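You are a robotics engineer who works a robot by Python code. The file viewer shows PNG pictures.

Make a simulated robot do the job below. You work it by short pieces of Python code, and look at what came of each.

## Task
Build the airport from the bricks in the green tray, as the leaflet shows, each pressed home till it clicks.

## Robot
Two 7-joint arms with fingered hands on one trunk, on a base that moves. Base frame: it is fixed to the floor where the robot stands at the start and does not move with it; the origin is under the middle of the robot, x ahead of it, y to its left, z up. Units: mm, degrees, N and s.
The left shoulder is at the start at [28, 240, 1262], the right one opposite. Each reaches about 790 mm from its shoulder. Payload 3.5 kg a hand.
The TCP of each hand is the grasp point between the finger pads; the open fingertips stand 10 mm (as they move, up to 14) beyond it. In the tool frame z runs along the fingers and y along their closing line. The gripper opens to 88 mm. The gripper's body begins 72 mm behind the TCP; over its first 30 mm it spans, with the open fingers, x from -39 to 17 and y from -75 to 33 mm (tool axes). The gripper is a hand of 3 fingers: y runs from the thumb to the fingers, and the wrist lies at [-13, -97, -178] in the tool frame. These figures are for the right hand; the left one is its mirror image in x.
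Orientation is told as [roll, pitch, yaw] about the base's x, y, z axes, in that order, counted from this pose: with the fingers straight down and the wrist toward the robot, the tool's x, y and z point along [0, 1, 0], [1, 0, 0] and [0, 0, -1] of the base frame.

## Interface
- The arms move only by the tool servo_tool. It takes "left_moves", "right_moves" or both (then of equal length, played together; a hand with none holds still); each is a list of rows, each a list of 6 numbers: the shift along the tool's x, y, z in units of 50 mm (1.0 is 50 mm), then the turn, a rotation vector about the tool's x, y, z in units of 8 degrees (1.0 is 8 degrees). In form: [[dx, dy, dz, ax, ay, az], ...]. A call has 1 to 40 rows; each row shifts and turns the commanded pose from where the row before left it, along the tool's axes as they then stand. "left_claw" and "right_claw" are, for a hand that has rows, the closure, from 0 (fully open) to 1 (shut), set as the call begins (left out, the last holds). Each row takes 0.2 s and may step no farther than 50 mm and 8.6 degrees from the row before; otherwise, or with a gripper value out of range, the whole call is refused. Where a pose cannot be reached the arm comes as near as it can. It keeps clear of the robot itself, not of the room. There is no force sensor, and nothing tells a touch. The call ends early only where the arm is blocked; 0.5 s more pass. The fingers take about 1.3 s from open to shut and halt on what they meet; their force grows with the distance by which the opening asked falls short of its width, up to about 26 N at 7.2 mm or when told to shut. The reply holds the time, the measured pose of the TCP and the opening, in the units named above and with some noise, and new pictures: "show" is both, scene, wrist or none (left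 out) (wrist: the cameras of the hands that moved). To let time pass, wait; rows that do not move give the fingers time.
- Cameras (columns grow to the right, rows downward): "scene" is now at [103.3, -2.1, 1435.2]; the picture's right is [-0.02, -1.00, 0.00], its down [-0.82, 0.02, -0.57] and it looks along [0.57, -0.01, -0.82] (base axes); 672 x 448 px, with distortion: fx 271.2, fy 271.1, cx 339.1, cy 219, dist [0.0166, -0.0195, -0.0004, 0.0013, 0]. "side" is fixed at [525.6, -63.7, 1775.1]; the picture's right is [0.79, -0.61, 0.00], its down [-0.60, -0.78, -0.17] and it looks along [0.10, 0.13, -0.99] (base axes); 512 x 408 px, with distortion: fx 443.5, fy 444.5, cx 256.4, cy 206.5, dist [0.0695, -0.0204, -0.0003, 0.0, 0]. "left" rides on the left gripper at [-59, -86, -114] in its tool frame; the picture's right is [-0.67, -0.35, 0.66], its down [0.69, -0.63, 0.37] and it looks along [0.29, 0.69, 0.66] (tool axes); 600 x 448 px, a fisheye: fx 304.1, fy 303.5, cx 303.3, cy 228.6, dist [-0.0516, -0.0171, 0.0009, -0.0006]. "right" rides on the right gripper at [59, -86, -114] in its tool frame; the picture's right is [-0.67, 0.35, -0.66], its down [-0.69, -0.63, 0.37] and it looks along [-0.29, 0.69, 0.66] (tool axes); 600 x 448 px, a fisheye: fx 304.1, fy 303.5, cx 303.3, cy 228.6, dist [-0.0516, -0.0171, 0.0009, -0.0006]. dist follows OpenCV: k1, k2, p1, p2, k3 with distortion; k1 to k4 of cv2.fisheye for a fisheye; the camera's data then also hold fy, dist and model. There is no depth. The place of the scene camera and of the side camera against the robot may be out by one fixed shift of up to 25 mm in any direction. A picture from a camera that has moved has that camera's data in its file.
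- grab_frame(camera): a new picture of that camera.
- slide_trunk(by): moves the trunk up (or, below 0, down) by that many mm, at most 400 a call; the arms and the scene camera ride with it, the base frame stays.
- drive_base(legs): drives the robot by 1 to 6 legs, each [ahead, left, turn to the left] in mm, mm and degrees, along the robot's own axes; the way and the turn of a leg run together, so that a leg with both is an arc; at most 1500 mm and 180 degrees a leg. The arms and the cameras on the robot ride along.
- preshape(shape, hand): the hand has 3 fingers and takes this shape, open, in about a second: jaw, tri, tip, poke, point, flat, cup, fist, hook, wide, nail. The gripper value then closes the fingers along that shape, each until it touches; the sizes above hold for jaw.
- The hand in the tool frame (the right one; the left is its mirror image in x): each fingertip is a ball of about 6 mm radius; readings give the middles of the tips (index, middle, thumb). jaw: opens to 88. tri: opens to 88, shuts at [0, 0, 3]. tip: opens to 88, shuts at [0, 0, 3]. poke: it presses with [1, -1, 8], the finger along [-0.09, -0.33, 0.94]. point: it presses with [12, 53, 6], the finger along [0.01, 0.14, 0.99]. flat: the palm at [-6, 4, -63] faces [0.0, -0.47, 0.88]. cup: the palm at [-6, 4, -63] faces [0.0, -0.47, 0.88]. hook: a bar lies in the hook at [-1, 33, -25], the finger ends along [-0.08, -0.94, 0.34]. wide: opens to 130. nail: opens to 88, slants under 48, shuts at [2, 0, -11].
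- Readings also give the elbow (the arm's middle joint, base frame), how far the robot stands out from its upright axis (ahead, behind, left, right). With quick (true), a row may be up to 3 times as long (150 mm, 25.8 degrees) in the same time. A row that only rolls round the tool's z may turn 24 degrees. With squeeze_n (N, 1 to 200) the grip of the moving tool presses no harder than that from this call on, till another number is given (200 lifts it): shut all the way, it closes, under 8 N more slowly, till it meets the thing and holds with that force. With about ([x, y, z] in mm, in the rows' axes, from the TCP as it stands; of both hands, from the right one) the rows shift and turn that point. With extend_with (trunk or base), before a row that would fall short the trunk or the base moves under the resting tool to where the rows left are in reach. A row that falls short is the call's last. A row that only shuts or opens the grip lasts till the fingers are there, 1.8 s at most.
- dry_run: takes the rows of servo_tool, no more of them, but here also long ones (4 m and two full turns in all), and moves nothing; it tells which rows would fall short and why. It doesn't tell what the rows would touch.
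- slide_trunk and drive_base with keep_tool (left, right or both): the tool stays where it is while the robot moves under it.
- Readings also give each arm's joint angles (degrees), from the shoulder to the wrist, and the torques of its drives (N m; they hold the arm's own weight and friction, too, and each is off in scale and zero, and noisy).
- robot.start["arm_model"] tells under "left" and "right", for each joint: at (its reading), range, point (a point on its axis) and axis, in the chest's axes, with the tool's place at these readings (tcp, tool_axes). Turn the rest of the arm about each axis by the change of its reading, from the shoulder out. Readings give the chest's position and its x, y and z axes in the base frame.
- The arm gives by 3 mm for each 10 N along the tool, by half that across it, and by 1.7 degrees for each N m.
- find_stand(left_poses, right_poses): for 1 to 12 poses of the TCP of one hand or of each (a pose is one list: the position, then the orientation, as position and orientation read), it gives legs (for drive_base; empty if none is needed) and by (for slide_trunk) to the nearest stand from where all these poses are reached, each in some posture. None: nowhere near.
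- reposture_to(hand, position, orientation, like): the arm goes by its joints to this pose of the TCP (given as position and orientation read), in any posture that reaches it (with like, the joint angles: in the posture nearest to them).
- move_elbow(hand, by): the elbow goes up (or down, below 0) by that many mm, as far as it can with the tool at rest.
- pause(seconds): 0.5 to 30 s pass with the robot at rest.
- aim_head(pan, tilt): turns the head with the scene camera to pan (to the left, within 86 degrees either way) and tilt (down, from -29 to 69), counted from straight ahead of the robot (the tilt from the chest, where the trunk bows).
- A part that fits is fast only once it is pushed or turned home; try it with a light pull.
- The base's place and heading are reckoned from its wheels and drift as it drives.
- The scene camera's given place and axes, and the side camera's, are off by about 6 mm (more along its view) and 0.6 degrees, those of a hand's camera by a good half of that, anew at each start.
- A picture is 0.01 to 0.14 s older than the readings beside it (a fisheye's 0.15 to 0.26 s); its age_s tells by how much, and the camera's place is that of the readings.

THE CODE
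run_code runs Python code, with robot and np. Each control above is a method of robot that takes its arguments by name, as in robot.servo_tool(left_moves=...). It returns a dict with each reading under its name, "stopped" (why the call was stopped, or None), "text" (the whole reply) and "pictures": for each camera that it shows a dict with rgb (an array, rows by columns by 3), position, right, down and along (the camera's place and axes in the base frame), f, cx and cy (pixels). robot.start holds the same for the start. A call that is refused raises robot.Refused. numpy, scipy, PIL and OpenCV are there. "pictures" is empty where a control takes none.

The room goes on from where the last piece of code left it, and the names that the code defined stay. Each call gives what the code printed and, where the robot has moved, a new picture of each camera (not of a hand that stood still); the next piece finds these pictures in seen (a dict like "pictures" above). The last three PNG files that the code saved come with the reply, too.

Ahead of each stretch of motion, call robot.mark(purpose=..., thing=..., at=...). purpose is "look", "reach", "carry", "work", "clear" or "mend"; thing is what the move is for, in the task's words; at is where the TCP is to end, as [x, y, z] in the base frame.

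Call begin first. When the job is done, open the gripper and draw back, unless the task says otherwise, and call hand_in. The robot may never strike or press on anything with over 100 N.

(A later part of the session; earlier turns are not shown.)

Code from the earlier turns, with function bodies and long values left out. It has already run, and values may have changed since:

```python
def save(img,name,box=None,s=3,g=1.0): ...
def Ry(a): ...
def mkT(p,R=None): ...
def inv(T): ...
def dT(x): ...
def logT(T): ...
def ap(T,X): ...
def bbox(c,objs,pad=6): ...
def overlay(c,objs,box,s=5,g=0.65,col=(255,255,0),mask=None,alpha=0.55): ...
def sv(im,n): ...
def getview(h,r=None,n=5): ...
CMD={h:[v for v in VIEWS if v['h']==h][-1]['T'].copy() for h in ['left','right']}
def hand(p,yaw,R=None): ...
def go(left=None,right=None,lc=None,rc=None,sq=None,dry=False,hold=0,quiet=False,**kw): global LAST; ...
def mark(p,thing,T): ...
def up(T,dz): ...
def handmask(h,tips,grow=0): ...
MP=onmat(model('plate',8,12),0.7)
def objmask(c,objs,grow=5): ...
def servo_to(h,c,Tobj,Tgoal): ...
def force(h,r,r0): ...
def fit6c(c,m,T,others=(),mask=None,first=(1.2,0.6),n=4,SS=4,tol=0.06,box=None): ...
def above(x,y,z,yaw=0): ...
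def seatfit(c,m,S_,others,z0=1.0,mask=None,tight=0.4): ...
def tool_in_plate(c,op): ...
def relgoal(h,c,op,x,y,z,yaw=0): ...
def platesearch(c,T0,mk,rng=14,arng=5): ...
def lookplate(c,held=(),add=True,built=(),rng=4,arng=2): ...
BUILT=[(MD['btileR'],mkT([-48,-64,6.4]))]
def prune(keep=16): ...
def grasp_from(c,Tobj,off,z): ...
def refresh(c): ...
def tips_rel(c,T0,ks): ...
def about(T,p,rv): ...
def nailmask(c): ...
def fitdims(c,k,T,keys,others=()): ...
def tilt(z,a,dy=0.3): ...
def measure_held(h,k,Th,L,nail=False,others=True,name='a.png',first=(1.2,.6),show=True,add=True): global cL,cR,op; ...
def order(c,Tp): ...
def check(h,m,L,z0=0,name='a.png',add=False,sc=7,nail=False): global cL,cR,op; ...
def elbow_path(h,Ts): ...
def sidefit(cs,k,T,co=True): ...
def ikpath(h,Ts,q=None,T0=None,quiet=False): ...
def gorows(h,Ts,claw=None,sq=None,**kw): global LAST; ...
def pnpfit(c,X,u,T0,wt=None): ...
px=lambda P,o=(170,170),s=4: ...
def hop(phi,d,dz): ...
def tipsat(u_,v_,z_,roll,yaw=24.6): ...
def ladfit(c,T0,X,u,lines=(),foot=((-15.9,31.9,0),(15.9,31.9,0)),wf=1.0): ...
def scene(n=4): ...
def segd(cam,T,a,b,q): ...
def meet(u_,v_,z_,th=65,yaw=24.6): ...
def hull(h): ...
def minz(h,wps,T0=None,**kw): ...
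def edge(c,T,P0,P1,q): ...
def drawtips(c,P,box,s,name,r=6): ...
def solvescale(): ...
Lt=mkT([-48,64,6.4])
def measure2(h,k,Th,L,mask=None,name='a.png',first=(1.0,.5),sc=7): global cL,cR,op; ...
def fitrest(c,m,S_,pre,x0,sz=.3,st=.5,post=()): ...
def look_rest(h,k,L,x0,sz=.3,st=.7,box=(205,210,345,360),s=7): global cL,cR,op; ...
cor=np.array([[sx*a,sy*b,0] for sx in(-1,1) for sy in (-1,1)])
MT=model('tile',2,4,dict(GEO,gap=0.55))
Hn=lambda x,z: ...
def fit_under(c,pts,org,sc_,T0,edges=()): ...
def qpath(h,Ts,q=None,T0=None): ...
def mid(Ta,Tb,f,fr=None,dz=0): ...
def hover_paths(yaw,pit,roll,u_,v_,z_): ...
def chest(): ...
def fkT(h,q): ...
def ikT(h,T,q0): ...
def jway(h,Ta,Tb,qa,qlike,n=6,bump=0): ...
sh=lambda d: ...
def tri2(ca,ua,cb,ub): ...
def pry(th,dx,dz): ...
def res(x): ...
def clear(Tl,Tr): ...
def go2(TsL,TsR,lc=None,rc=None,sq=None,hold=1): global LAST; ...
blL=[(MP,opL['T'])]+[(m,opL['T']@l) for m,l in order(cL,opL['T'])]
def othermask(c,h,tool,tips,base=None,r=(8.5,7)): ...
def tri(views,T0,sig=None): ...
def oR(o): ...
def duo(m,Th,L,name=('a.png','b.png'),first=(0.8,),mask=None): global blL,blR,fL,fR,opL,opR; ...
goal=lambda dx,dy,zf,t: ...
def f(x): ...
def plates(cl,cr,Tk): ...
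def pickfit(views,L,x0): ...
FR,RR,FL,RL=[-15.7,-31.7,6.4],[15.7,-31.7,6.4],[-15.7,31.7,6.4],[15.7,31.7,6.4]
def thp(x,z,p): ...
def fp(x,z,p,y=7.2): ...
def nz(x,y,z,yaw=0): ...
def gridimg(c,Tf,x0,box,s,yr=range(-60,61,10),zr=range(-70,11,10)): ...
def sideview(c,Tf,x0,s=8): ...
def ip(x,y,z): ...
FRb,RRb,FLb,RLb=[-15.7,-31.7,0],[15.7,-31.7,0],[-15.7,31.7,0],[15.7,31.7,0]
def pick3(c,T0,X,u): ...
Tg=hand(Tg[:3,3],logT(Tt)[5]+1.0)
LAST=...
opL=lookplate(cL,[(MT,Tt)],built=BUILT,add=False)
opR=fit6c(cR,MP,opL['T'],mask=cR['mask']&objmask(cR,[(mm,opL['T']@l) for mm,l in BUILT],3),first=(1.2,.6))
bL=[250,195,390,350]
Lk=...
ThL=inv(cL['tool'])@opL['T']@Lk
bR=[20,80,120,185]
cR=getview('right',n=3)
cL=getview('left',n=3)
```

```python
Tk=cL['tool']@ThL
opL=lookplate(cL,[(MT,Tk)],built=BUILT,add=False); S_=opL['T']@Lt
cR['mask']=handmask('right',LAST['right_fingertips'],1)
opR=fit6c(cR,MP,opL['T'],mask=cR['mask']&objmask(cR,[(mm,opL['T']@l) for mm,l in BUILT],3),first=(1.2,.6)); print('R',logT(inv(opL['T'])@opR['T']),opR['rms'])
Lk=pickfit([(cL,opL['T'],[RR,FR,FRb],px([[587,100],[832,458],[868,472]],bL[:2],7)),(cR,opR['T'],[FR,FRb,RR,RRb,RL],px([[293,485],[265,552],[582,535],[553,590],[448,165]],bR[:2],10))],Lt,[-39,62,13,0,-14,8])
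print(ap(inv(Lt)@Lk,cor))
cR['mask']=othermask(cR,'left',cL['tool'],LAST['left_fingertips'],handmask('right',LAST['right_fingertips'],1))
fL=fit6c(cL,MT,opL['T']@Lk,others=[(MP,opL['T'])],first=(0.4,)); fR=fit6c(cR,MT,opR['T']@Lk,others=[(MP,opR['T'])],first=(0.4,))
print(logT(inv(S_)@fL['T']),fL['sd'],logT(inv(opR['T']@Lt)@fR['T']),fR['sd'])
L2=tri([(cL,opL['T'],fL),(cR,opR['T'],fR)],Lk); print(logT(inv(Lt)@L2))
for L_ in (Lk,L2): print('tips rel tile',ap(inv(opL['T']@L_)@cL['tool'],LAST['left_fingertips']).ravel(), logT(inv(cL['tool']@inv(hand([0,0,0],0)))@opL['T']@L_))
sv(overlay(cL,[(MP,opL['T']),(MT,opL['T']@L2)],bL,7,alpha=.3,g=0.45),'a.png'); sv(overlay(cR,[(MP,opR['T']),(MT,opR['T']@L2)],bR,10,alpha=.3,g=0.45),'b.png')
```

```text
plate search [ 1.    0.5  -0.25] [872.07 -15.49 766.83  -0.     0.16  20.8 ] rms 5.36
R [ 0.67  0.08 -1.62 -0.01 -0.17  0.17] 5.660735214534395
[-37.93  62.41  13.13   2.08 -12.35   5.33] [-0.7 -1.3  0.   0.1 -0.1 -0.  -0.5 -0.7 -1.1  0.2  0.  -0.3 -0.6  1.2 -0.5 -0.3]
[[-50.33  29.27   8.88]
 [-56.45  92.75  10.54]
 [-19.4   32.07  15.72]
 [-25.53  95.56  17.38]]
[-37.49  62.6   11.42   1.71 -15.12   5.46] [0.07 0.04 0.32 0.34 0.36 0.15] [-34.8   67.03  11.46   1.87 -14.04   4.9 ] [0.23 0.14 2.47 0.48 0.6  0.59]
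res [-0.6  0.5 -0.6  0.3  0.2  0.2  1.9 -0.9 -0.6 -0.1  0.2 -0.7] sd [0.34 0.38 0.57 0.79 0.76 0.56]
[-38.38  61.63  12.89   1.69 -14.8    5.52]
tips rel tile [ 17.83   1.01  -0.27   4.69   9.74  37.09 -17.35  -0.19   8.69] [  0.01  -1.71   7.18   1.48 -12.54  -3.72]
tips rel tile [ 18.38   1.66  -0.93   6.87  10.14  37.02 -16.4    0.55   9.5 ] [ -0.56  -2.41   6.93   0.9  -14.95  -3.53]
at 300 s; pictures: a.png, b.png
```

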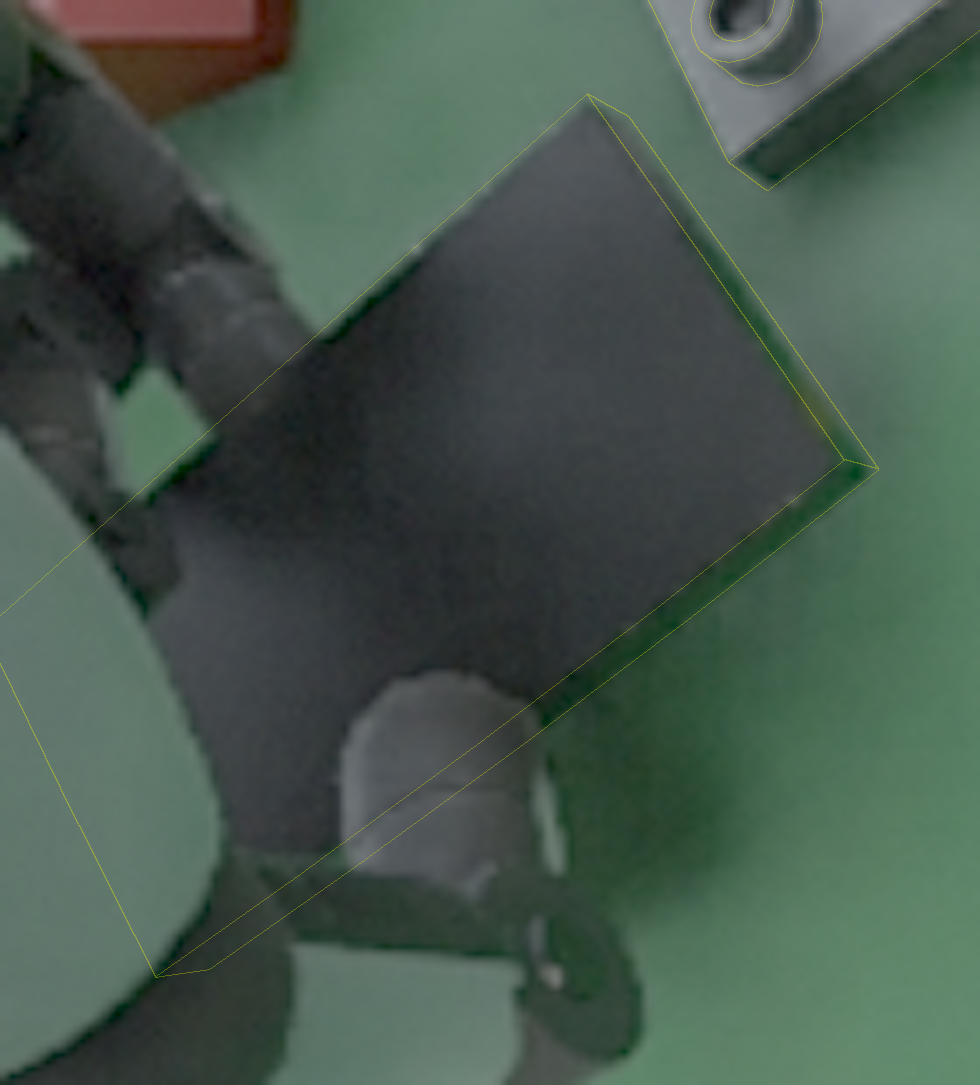

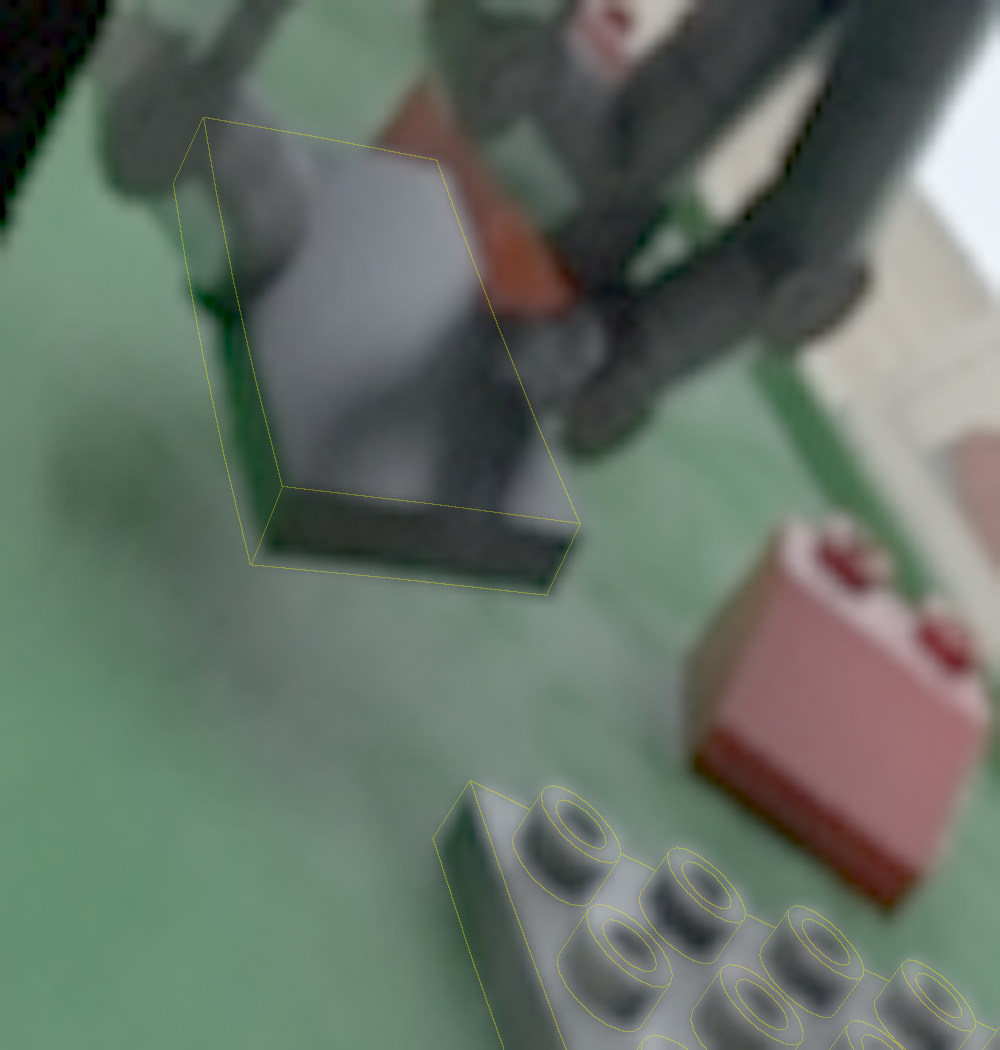

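```python
Lk=mid(Lk,L2,0.65); ThL=inv(cL['tool'])@opL['T']@Lk
Tgo=S_@mkT([0,0.3,11.0],Ry(-7.5))
Tc=servo_to('left',cL,opL['T']@Lk,Tgo)
mark('carry','left black tile',Tc)
r=go(left=[mid(CMD['left'],Tc,0.2,dz=5),mid(CMD['left'],Tc,0.85,dz=5),Tc],v=22,amax=8,rad=10,hold=1)
cR=getview('right',n=4); cL=getview('left',n=4); nailmask(cL); MKL=cL['mask']
bL=[250,185,400,350]; bR=[55,125,150,225]
Lk=duo(MT,ThL,Lt,first=(0.6,))
print(ap(inv(Lt)@Lk,cor)); print('tips',ap(inv(opL['T']@Lt)@cL['tool'],LAST['left_fingertips']))
```

```text
left n 7 t 302.0 stop None pos [802.3, 29.7, 778.4] err [-2.01  0.01  0.73] [-0.09  0.07 -0.04] w 24.0 tips [[-1.9, 17.5, -10.8], [7.2, -3.4, -40.4], [-1.7, -19.9, -11.5]] elb [538.2, 172.6, 1114.0] q [82.5, 31.6, -98.8, 84.2, 64.4, -64.5, 109.4] tq [13.7, 5.69, 3.82, 0.77, -0.33, -0.08, 0.01] chest z 1165.8
 plate search [-2.  -2.  -0.5] [872.91 -18.32 764.38  -0.15   0.23  20.29] rms 5.47
 R plate [ 0.41  2.83  1.46  0.01 -0.35  0.45] [0.04 0.02 0.18 0.05 0.06 0.03] 6.725857086131935
 hold [-0.68  2.03 13.47  0.41 -7.68  0.53]
 L [ 3.08  4.13  5.59  2.07 -6.29  0.8 ] [0.18 0.17 1.12 0.86 1.05 0.46] 2.7
 R [-3.2  -0.37 13.2   3.92 -7.78  2.04] [0.62 0.25 3.11 0.77 1.56 0.74] 5.9
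res [ 0.3  0.2 -2.1 -0.6  0.1 -0.1 -0.8 -0.5  0.3  0.6 -0.3  0.2] sd [0.6  0.63 0.82 1.37 1.31 1.23]
 both [-0.57  1.12 11.94  2.95 -7.09  1.02]
[[-15.68 -30.96   8.37]
 [-17.01  32.74  11.58]
 [ 15.88 -30.5   12.31]
 [ 14.54  33.2   15.52]]
tips [[ 17.42   3.63  15.22]
 [ -0.66  11.87  46.85]
 [-19.59   1.22  20.11]]
at 302 s; pictures: scene, left, side, a.png, b.png
```

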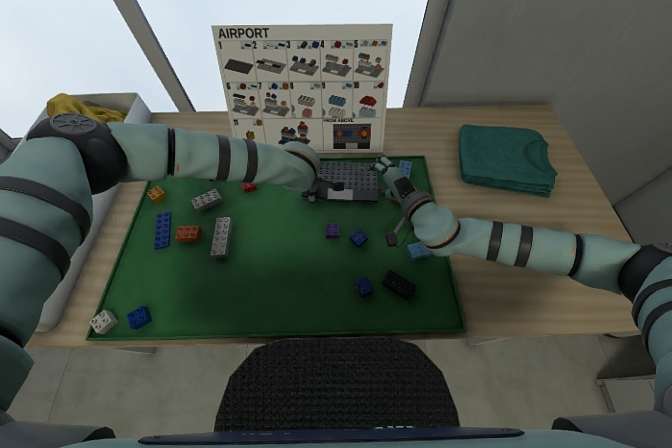

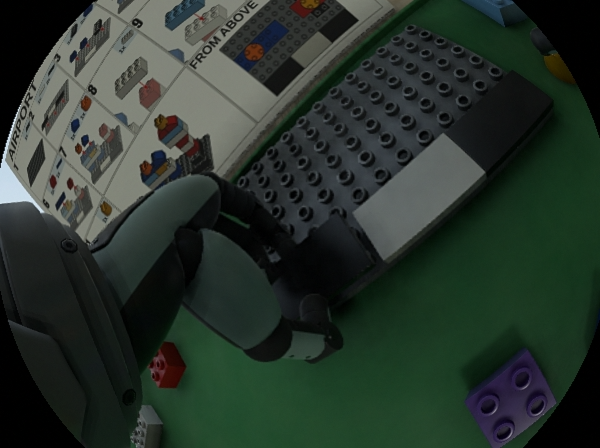

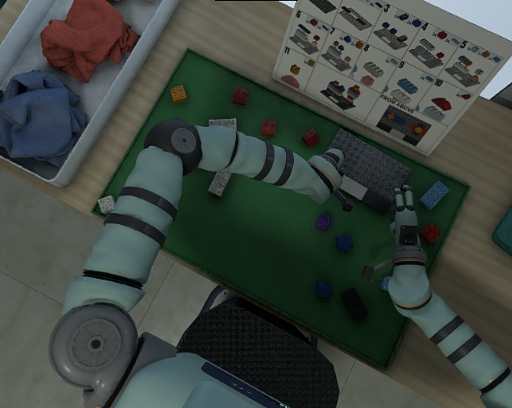

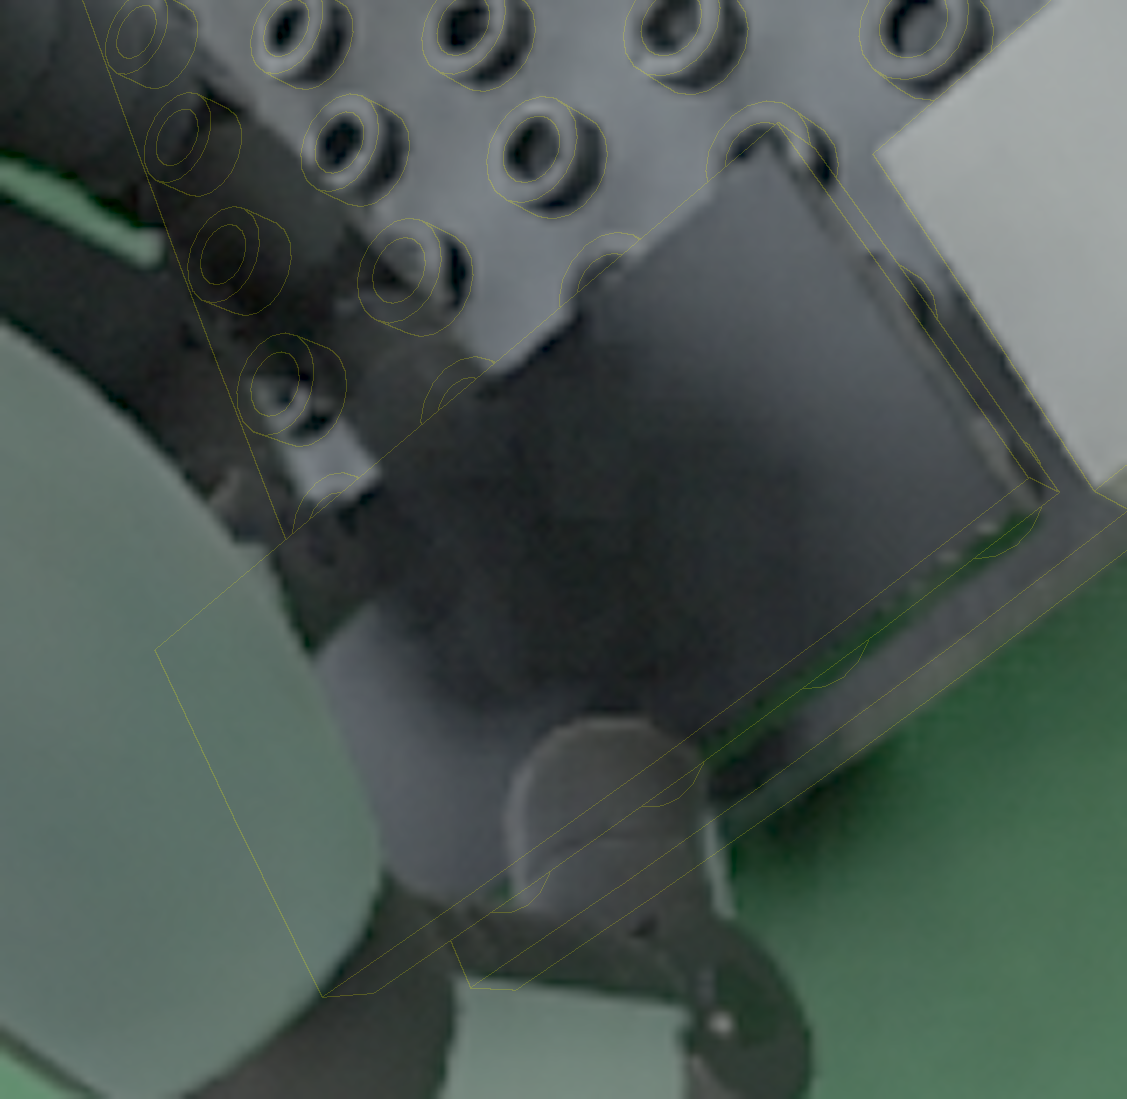

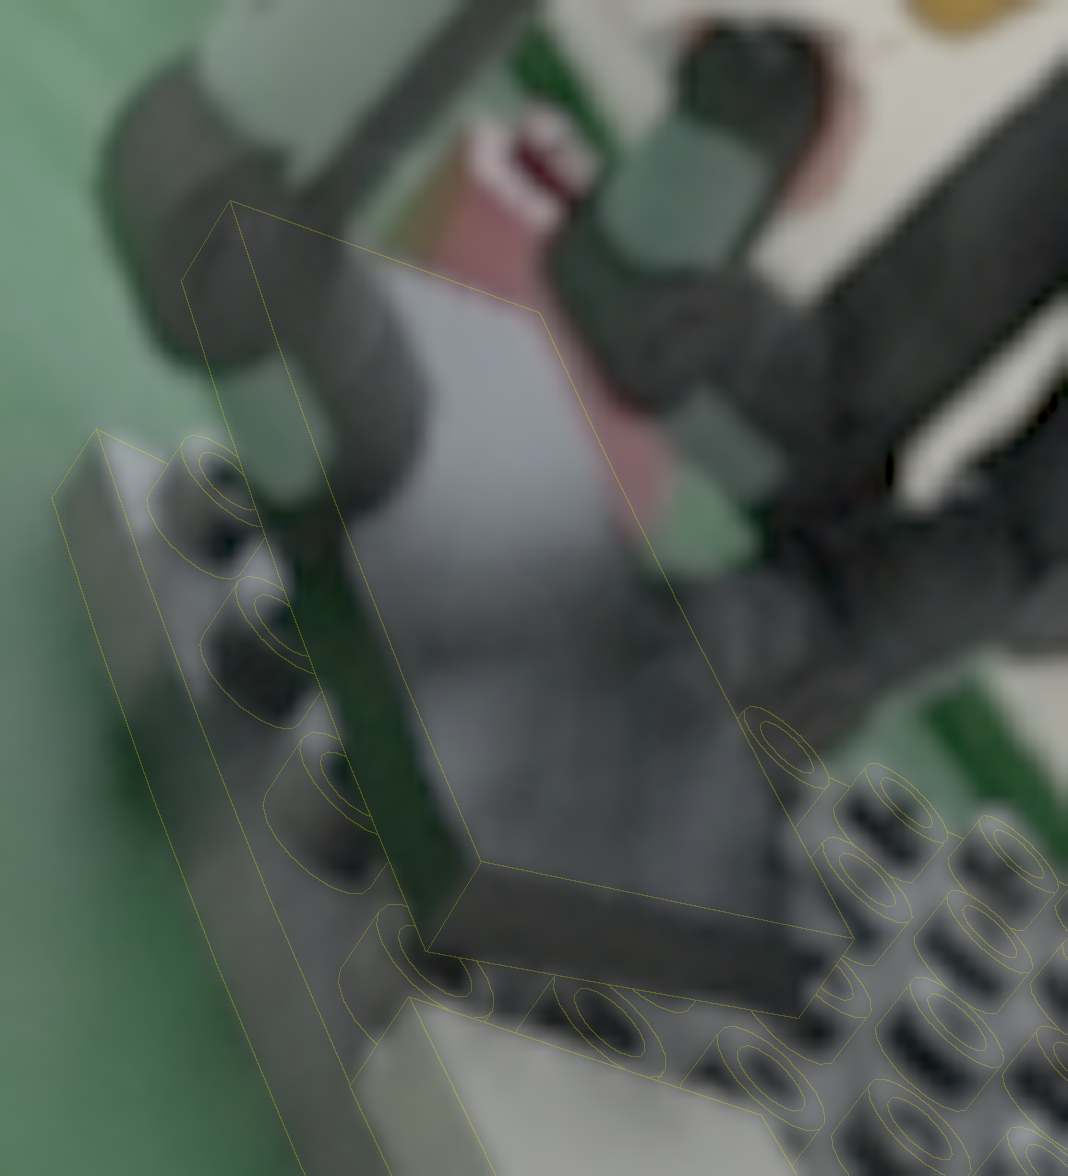

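```python
LAST=robot.pause(seconds=0.5); print(LAST['left_position'],LAST['left_width'])
cR=getview('right',n=6); cL=getview('left',n=6); nailmask(cL); MKL=cL['mask']
def duo(m,Th,L,name=('a.png','b.png'),first=(0.8,),mask=None,Lk0=None):
    global opL,opR,blL,blR,fL,fR
    Tk=cL['tool']@Th
    opL=lookplate(cL,[(m,Tk)],built=BUILT,add=False); Lk=inv(opL['T'])@Tk if Lk0 is None else Lk0
    cR['mask']=othermask(cR,'left',cL['tool'],LAST['left_fingertips'],handmask('right',LAST['right_fingertips'],1))
    opR=lookplate(cR,[(m,Tk)],built=BUILT,add=False); print(' R plate',logT(inv(opL['T'])@opR['T']),opR['sd'],opR['rms'])
    blL=[(MP,opL['T'])]+[(mm,opL['T']@l) for mm,l in order(cL,opL['T'])]; blR=[(MP,opR['T'])]+[(mm,opR['T']@l) for mm,l in order(cR,opR['T'])]
    fL=fit6c(cL,m,opL['T']@Lk,others=blL,mask=MKL if mask is None else mask,first=first); fR=fit6c(cR,m,opR['T']@Lk,others=blR,first=first)
    print(' hold',logT(inv(L)@Lk)); print(' L',logT(inv(opL['T']@L)@fL['T']),fL['sd'],round(fL['rms'],1)); print(' R',logT(inv(opR['T']@L)@fR['T']),fR['sd'],round(fR['rms'],1))
    Lk=tri([(cL,opL['T'],fL),(cR,opR['T'],fR)],Lk); print(' both',logT(inv(L)@Lk))
    sv(overlay(cL,blL+[(m,opL['T']@Lk)],bbox(cL,[(m,Tk)],14),7,alpha=.2,g=0.5),name[0]); sv(overlay(cR,blR+[(m,opR['T']@Lk)],bbox(cR,[(m,Tk)],14),12,alpha=.2,g=0.5,mask=None),name[1])
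    return Lk
Lk=duo(MT,ThL,Lt,first=(0.6,))
print(ap(inv(Lt)@Lk,cor)); print('tips',ap(inv(opL['T']@Lt)@cL['tool'],LAST['left_fingertips']))
```

```text
[802.1, 30.0, 778.4] 24.0
 plate search [-1.    0.   -0.25] [871.86 -16.07 765.6    0.05  -0.03  20.65] rms 5.49
 plate search [ 4.   -2.    1.25] [874.47 -18.09 766.36  -1.26  -1.01  20.98] rms 9.42
 R plate [ 1.73 -2.81  0.76 -1.46 -0.72  0.33] [0.09 0.07 0.36 0.11 0.11 0.08] 9.415779387080567
 hold [-0.04  0.27 12.37  0.23 -7.48  0.2 ]
 L [-1.4   0.68 12.25  4.8   1.68  2.85] [0.13 0.13 0.89 0.68 0.67 0.32] 2.5
 R [-5.06 -0.57 14.68  5.47 -9.28  3.83] [0.71 0.33 4.17 0.92 1.7  0.97] 8.0
res [ 0.3 -0.  -0.6 -2.  -1.1 -0.7 -1.6 -0.   0.3  2.3  0.1  2.9] sd [0.56 0.6  0.97 1.19 1.19 0.95]
 both [-2.2   0.02 13.69  5.49 -1.76  2.33]
[[-16.74 -32.33  10.14]
 [-19.43  31.12  16.2 ]
 [ 15.02 -31.09  11.18]
 [ 12.33  32.37  17.24]]
tips [[ 18.08   1.76  14.05]
 [  0.16  10.2   45.73]
 [-18.92  -0.41  19.08]]
at 302 s; pictures: scene, side, a.png, b.png
```

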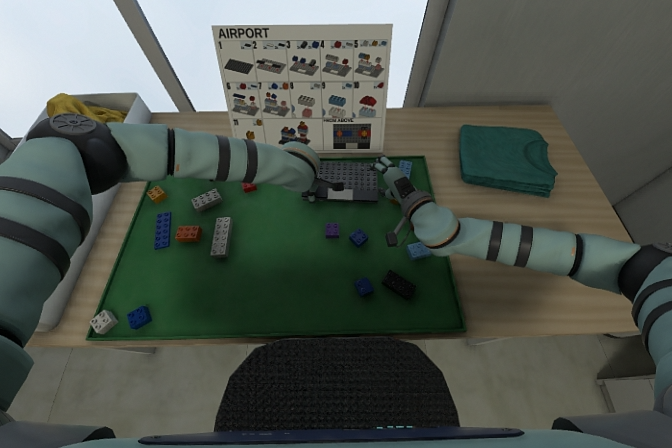

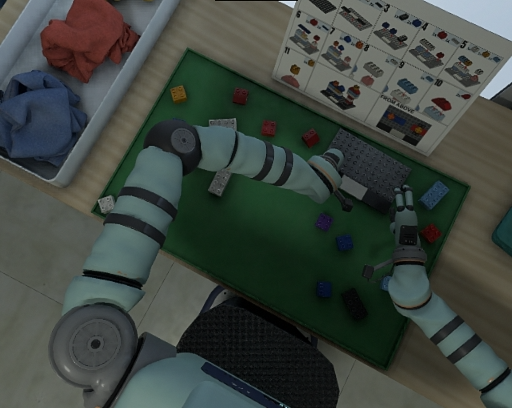

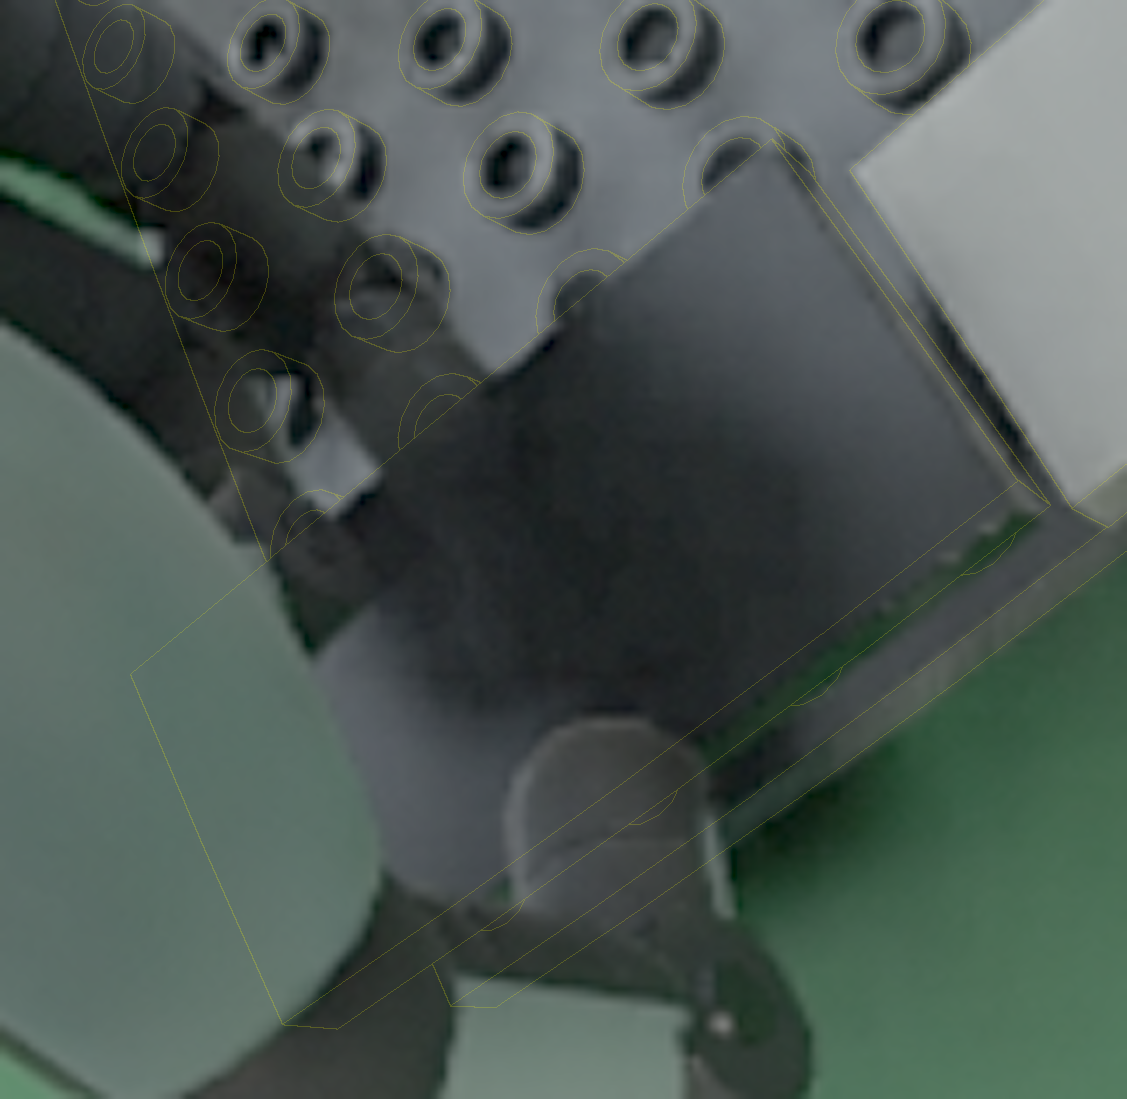

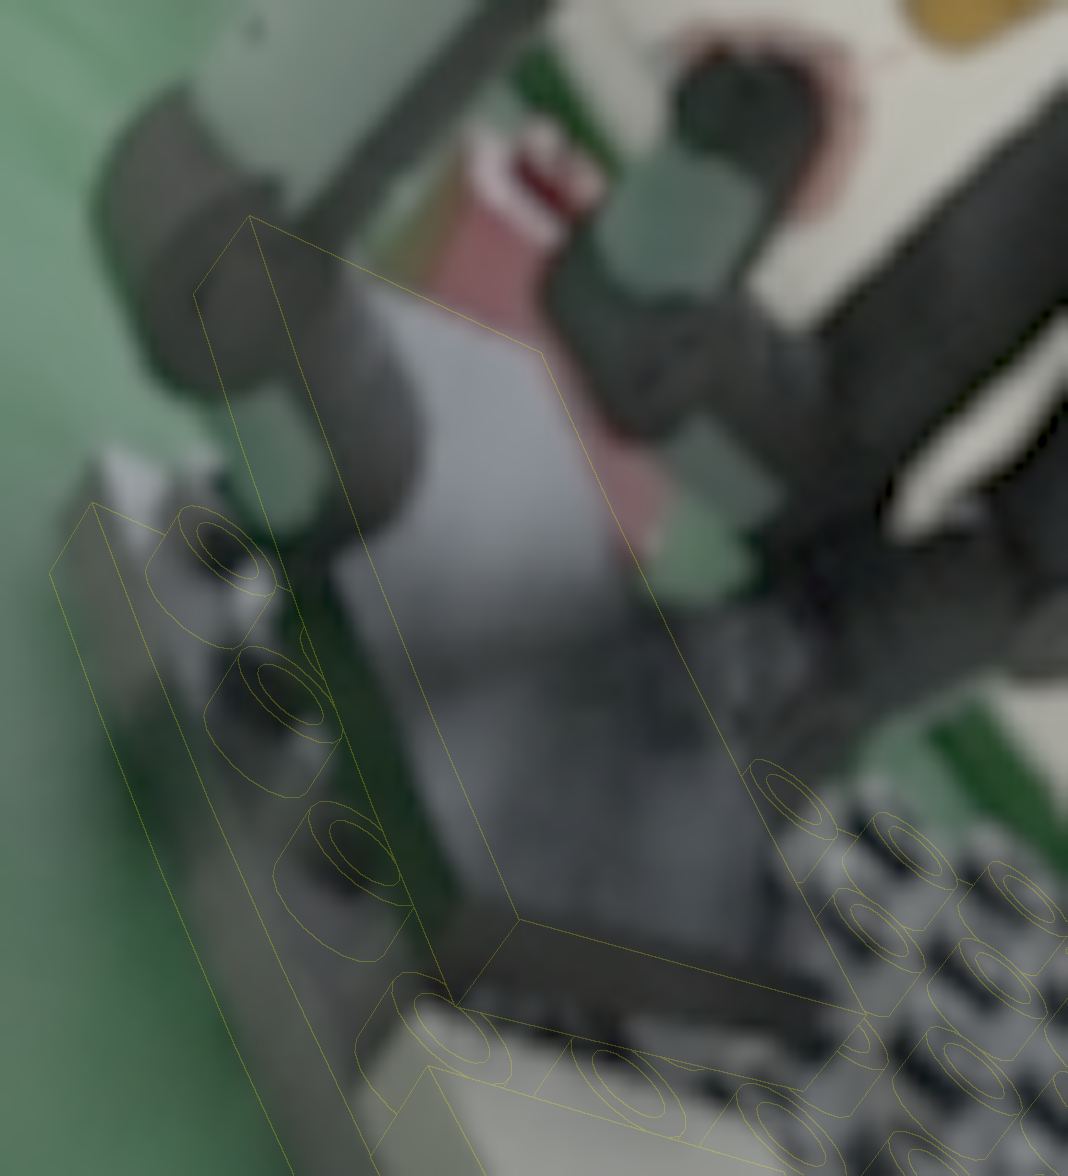

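```python
Tk=cL['tool']@ThL
opR=fit6c(cR,MP,opL['T'],mask=cR['mask']&objmask(cR,[(MT,Tk)]+[(mm,opL['T']@l) for mm,l in BUILT],3),first=(1.5,1,.6),n=6); print('R',logT(inv(opL['T'])@opR['T']),opR['rms'])
Lk=inv(opL['T'])@Tk
blL=[(MP,opL['T'])]+[(mm,opL['T']@l) for mm,l in order(cL,opL['T'])]; blR=[(MP,opR['T'])]+[(mm,opR['T']@l) for mm,l in order(cR,opR['T'])]
bL=[270,190,395,320]; bR=[65,125,150,220]
sv(overlay(cL,blL+[(MT,opL['T']@Lk)],bL,8,alpha=.2,g=0.42),'a.png'); sv(overlay(cR,blR+[(MT,opR['T']@Lk)],bR,12,alpha=.2,g=0.45),'b.png'); save(cR['rgb'],'c.png',bR,12,0.45)
```

```text
R [ 0.42  0.19  0.26 -0.08  0.01  0.26] 5.957119636611117
at 302 s; pictures: a.png, b.png, c.png
```

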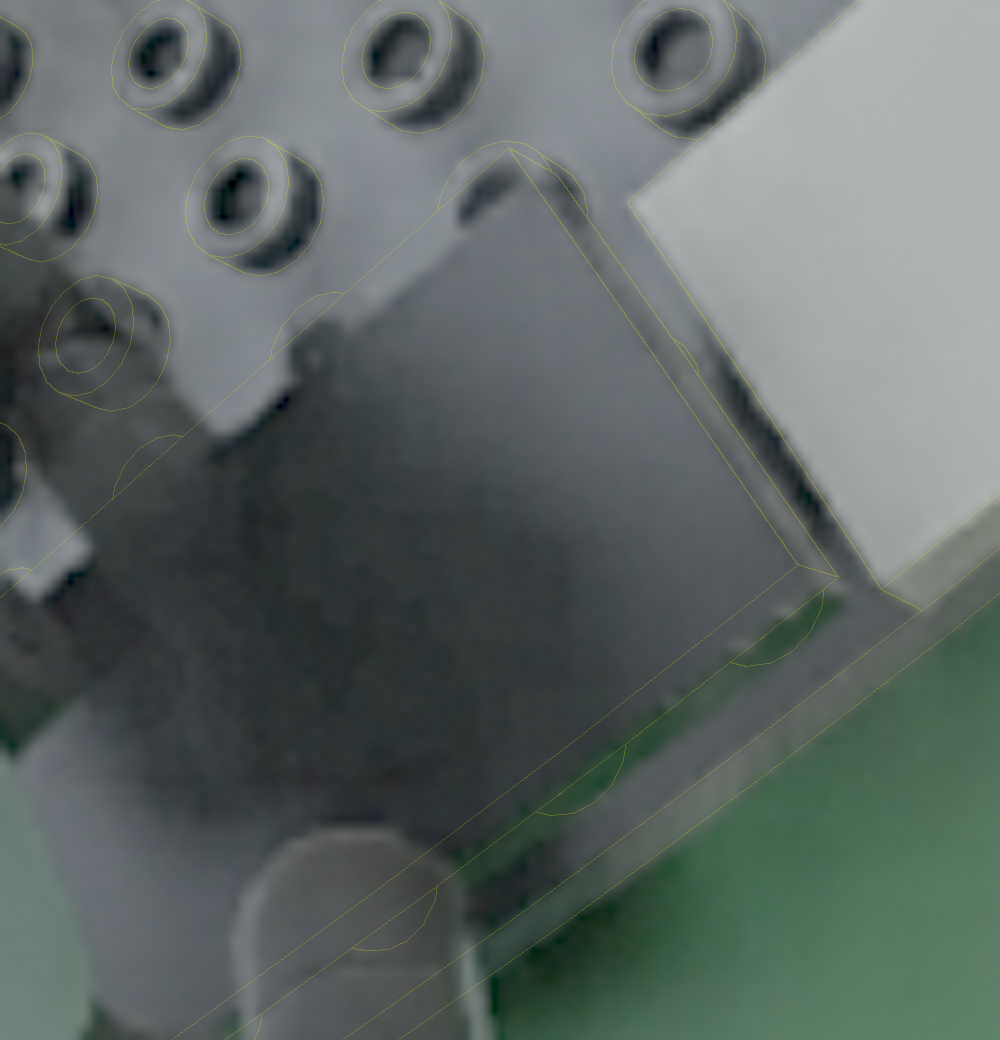

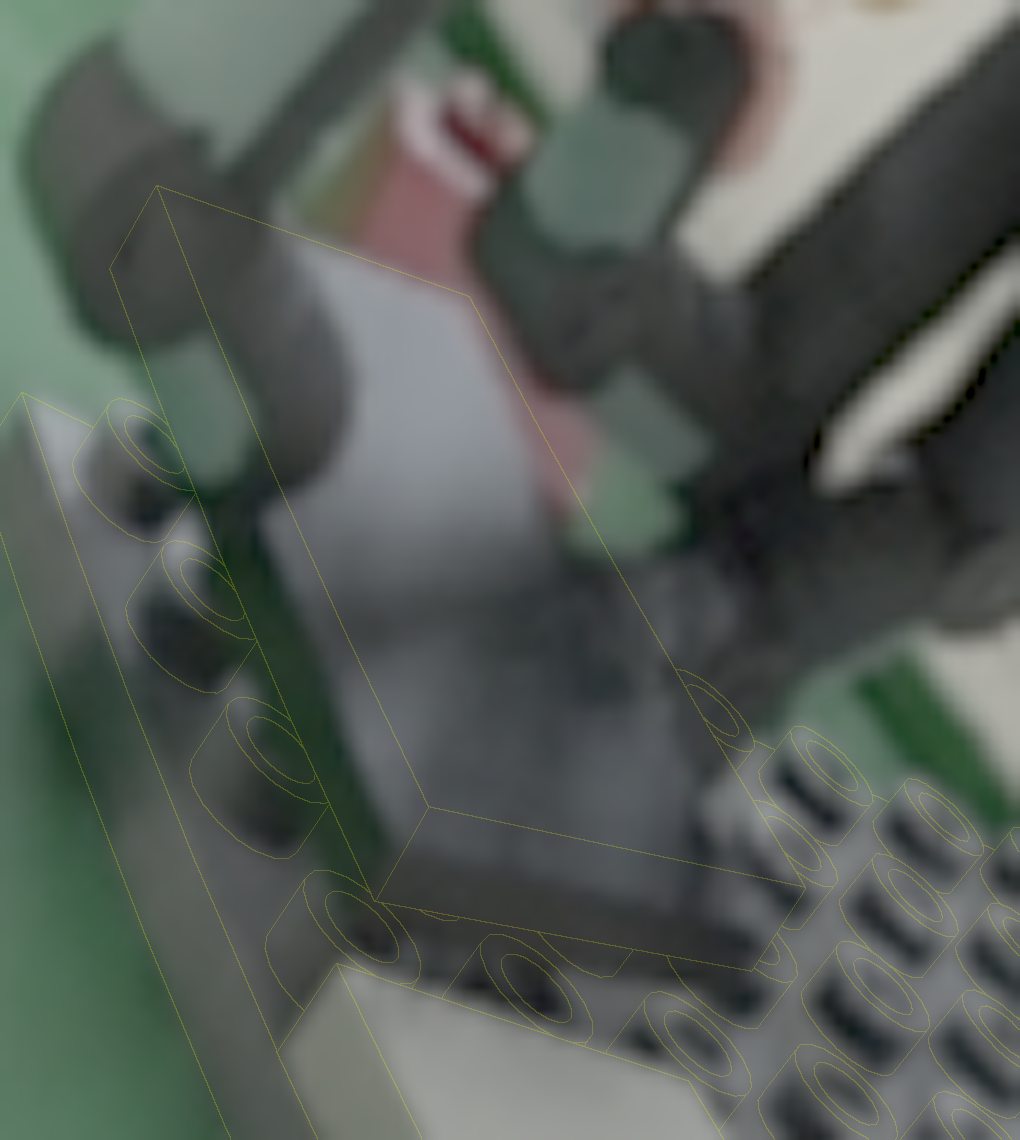

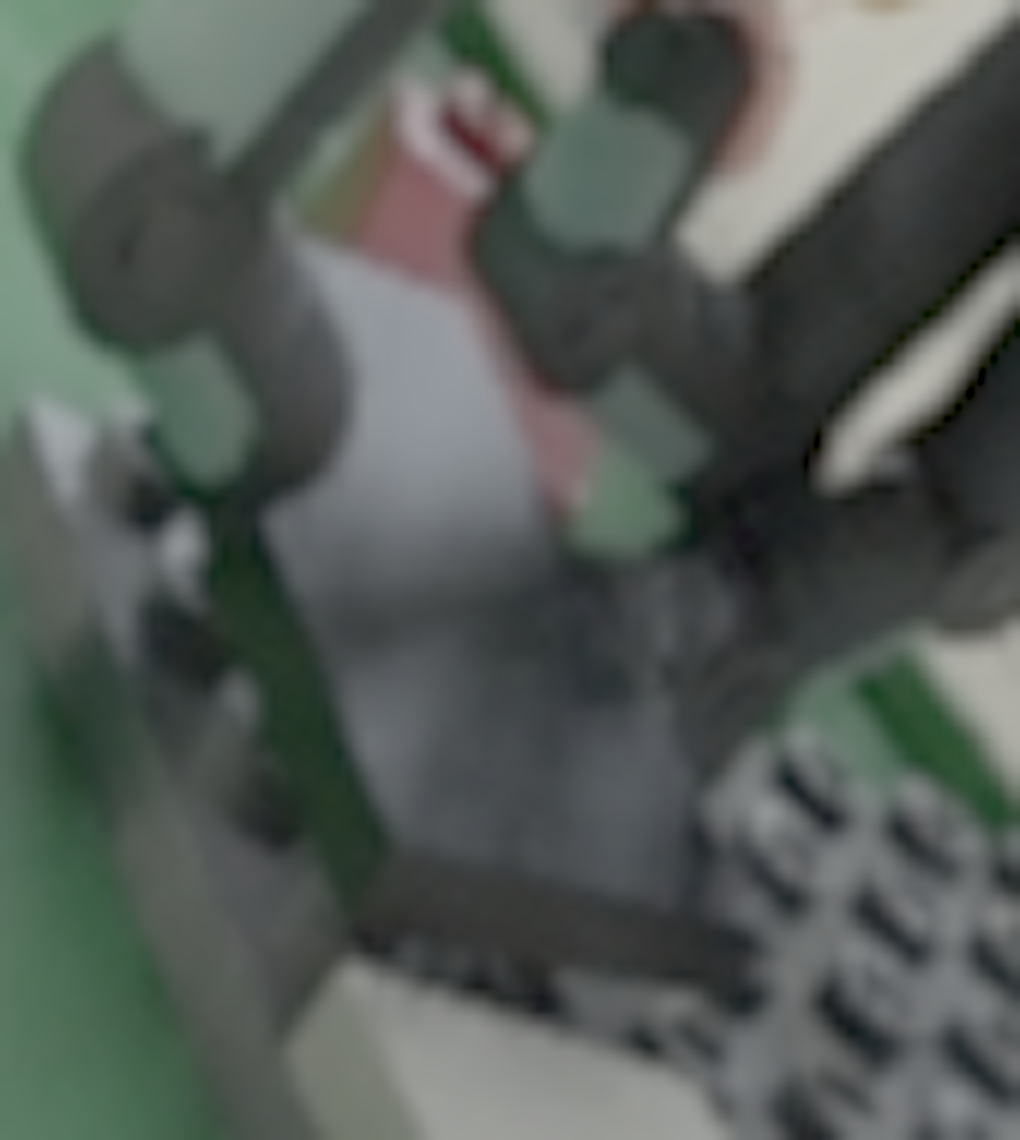

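```python
Lk=pickfit([(cL,opL['T'],[RR,FR,FRb],px([[523,175],[814,586],[848,600]],bL[:2],8)),(cR,opR['T'],[FR,FRb,RR,RL],px([[395,848],[348,932],[770,938],[458,295]],bR[:2],12))],Lt,[0,0,11,4,-7,0])
fL=fit6c(cL,MT,opL['T']@Lk,others=blL,mask=MKL,first=None); fR=fit6c(cR,MT,opR['T']@Lk,others=blR,first=None)
print(logT(inv(opL['T']@Lt)@fL['T']),fL['sd'],fL['rms'],logT(inv(opR['T']@Lt)@fR['T']),fR['sd'],fR['rms'])
L2=tri([(cL,opL['T'],fL),(cR,opR['T'],fR)],Lk); print(logT(inv(Lt)@L2)); print(ap(inv(Lt)@Lk,cor))
sv(overlay(cL,blL+[(MT,opL['T']@Lk)],bL,8,alpha=.2,g=0.42),'a.png'); sv(overlay(cR,blR+[(MT,opR['T']@Lk)],bR,12,alpha=.2,g=0.45),'b.png')
```

```text
[-0.22  1.59 10.4   3.25 -5.81  0.88] [ 0.5 -0.3 -0.2 -0.5 -0.2 -0.1 -0.1 -0.2 -0.8  0.2 -0.3 -0.6 -0.1 -0.1]
[-0.43  0.88  9.97  1.99 -9.38  0.44] [0.09 0.07 0.44 0.41 0.57 0.24] 2.3303056876223462 [ 2.86  4.08  9.52  3.84 -8.19  0.1 ] [0.38 0.18 3.19 0.7  0.93 0.7 ] 5.398122509774423
res [-0.2  0.1 -0.5 -0.   0.6  0.3  0.8 -0.2 -0.6  0.3  0.  -1. ] sd [0.39 0.38 0.63 0.95 0.92 0.72]
[-1.11  0.29 11.18  2.59 -8.94  0.73]
[[-15.46 -30.45   7.  ]
 [-16.62  33.24  10.56]
 [ 16.18 -30.05  10.24]
 [ 15.01  33.64  13.79]]
at 302 s; pictures: a.png, b.png
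```

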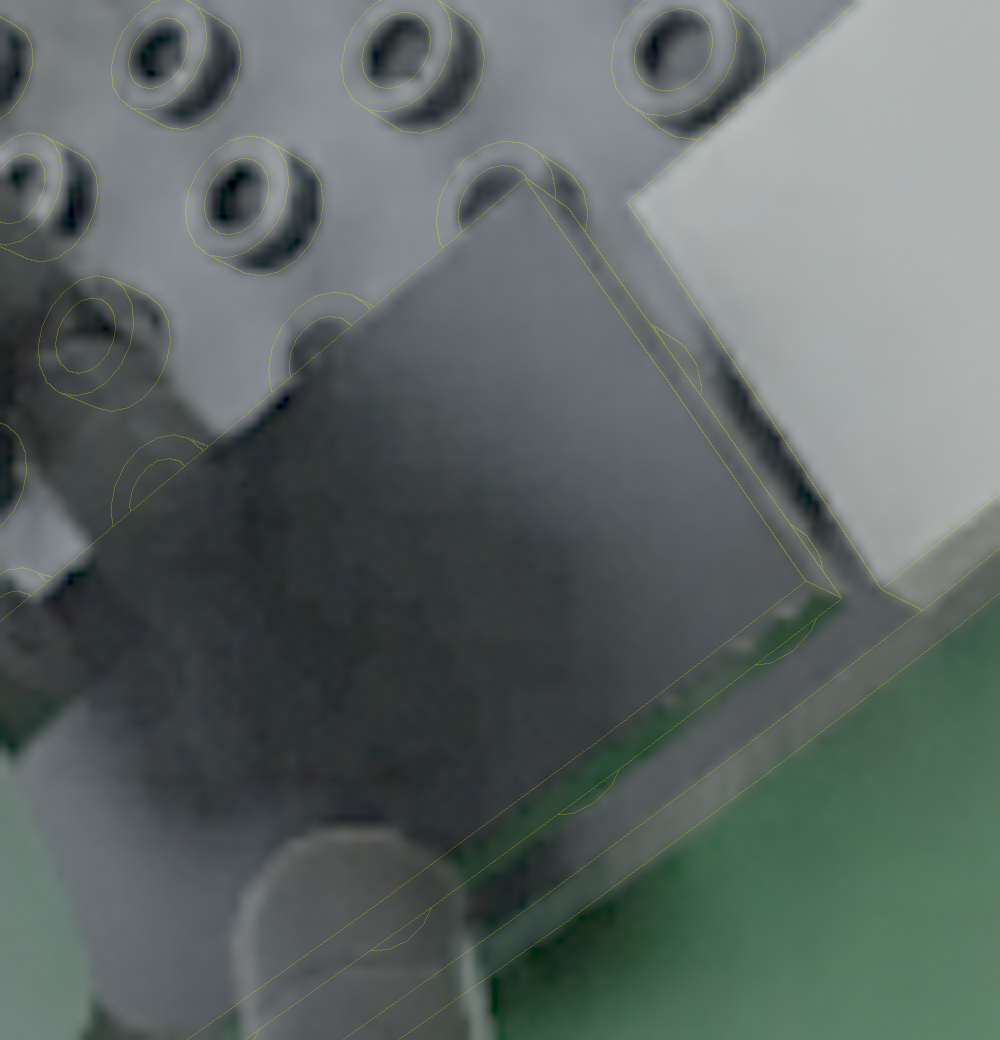

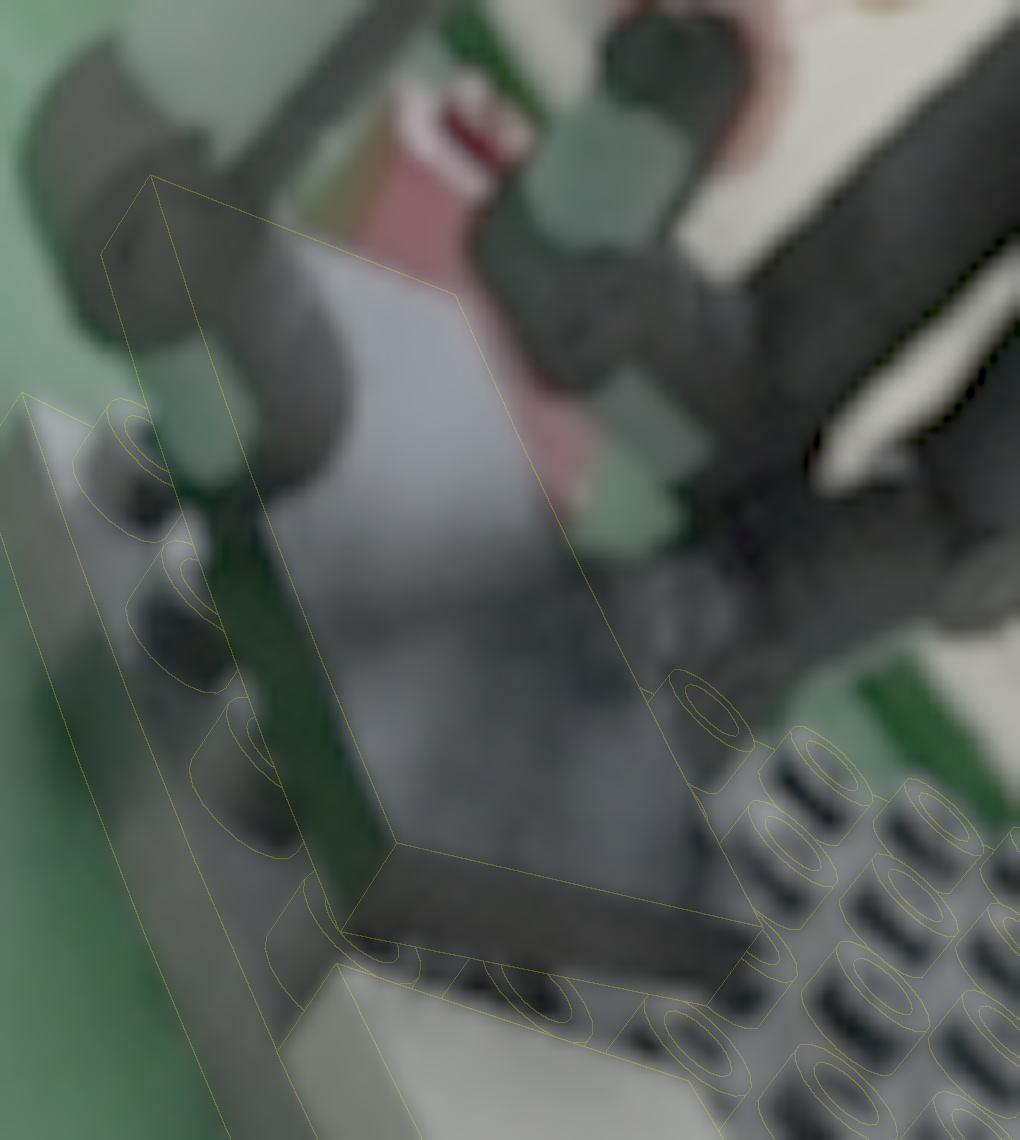

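```python
S_=opL['T']@Lt
Lk=Lt@dT([-0.5,1.0,10.5,3,-7.5,0.7]); ThL=inv(cL['tool'])@opL['T']@Lk
Tc=servo_to('left',cL,opL['T']@Lk,S_@dT([0.1,0.4,5.2,2,-5,0]))
r0=LAST; mark('carry','left black tile',Tc)
A=mid(CMD['left'],Tc,0.9); A[2,3]=CMD['left'][2,3]*0.55+Tc[2,3]*0.45
r=gorows('left',[A,up(Tc,0.8),Tc,Tc,Tc]); print(force('left',r,r0))
cR=getview('right',n=6); cL=getview('left',n=6); nailmask(cL); MKL=cL['mask']
def plates2(m,Tk):
    global opL,opR,blL,blR
    opL=lookplate(cL,[(m,Tk)],built=BUILT,add=False)
    cR['mask']=othermask(cR,'left',cL['tool'],LAST['left_fingertips'],handmask('right',LAST['right_fingertips'],1))
    opR=fit6c(cR,MP,opR['T'],mask=cR['mask']&objmask(cR,[(m,Tk)]+[(mm,opR['T']@l) for mm,l in BUILT],3),first=(1.2,.6),n=6); print('R',logT(inv(opL['T'])@opR['T']),opR['rms'])
    blL=[(MP,opL['T'])]+[(mm,opL['T']@l) for mm,l in order(cL,opL['T'])]; blR=[(MP,opR['T'])]+[(mm,opR['T']@l) for mm,l in order(cR,opR['T'])]
plates2(MT,cL['tool']@ThL); Lk=inv(opL['T'])@cL['tool']@ThL; print('hold',logT(inv(Lt)@Lk))
print('tips',ap(inv(opL['T']@Lt)@cL['tool'],LAST['left_fingertips']))
sv(overlay(cL,blL+[(MT,opL['T']@Lk)],bL,8,alpha=.15,g=0.42),'a.png'); sv(overlay(cR,blR+[(MT,opR['T']@Lk)],bR,12,alpha=.15,g=0.45),'b.png')
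```

```text
left t 303.9 stop None pos [804.8, 27.9, 772.9] err [-0.12 -1.3   0.54] w 25.4 tips [[-2.1, 18.0, -11.0], [6.8, -2.3, -42.8], [-1.7, -19.9, -11.5]] tq [13.75, 4.64, 3.71, 0.03, -0.23, 0.06, -0.05]
[-0.89  1.02  1.89]
 plate search [-0.5  0.5  0. ] [872.95 -15.76 764.69  -0.     0.1   20.6 ] rms 5.35
R [ 0.58  0.39  0.93 -0.01 -0.19  0.08] 5.986898524973273
hold [ 0.51 -0.08  6.3   2.05 -5.33  0.06]
tips [[ 19.76   0.36   9.26]
 [  4.09   9.42  43.53]
 [-17.58  -1.14  15.59]]
at 304 s; pictures: scene, left, side, a.png, b.png
```

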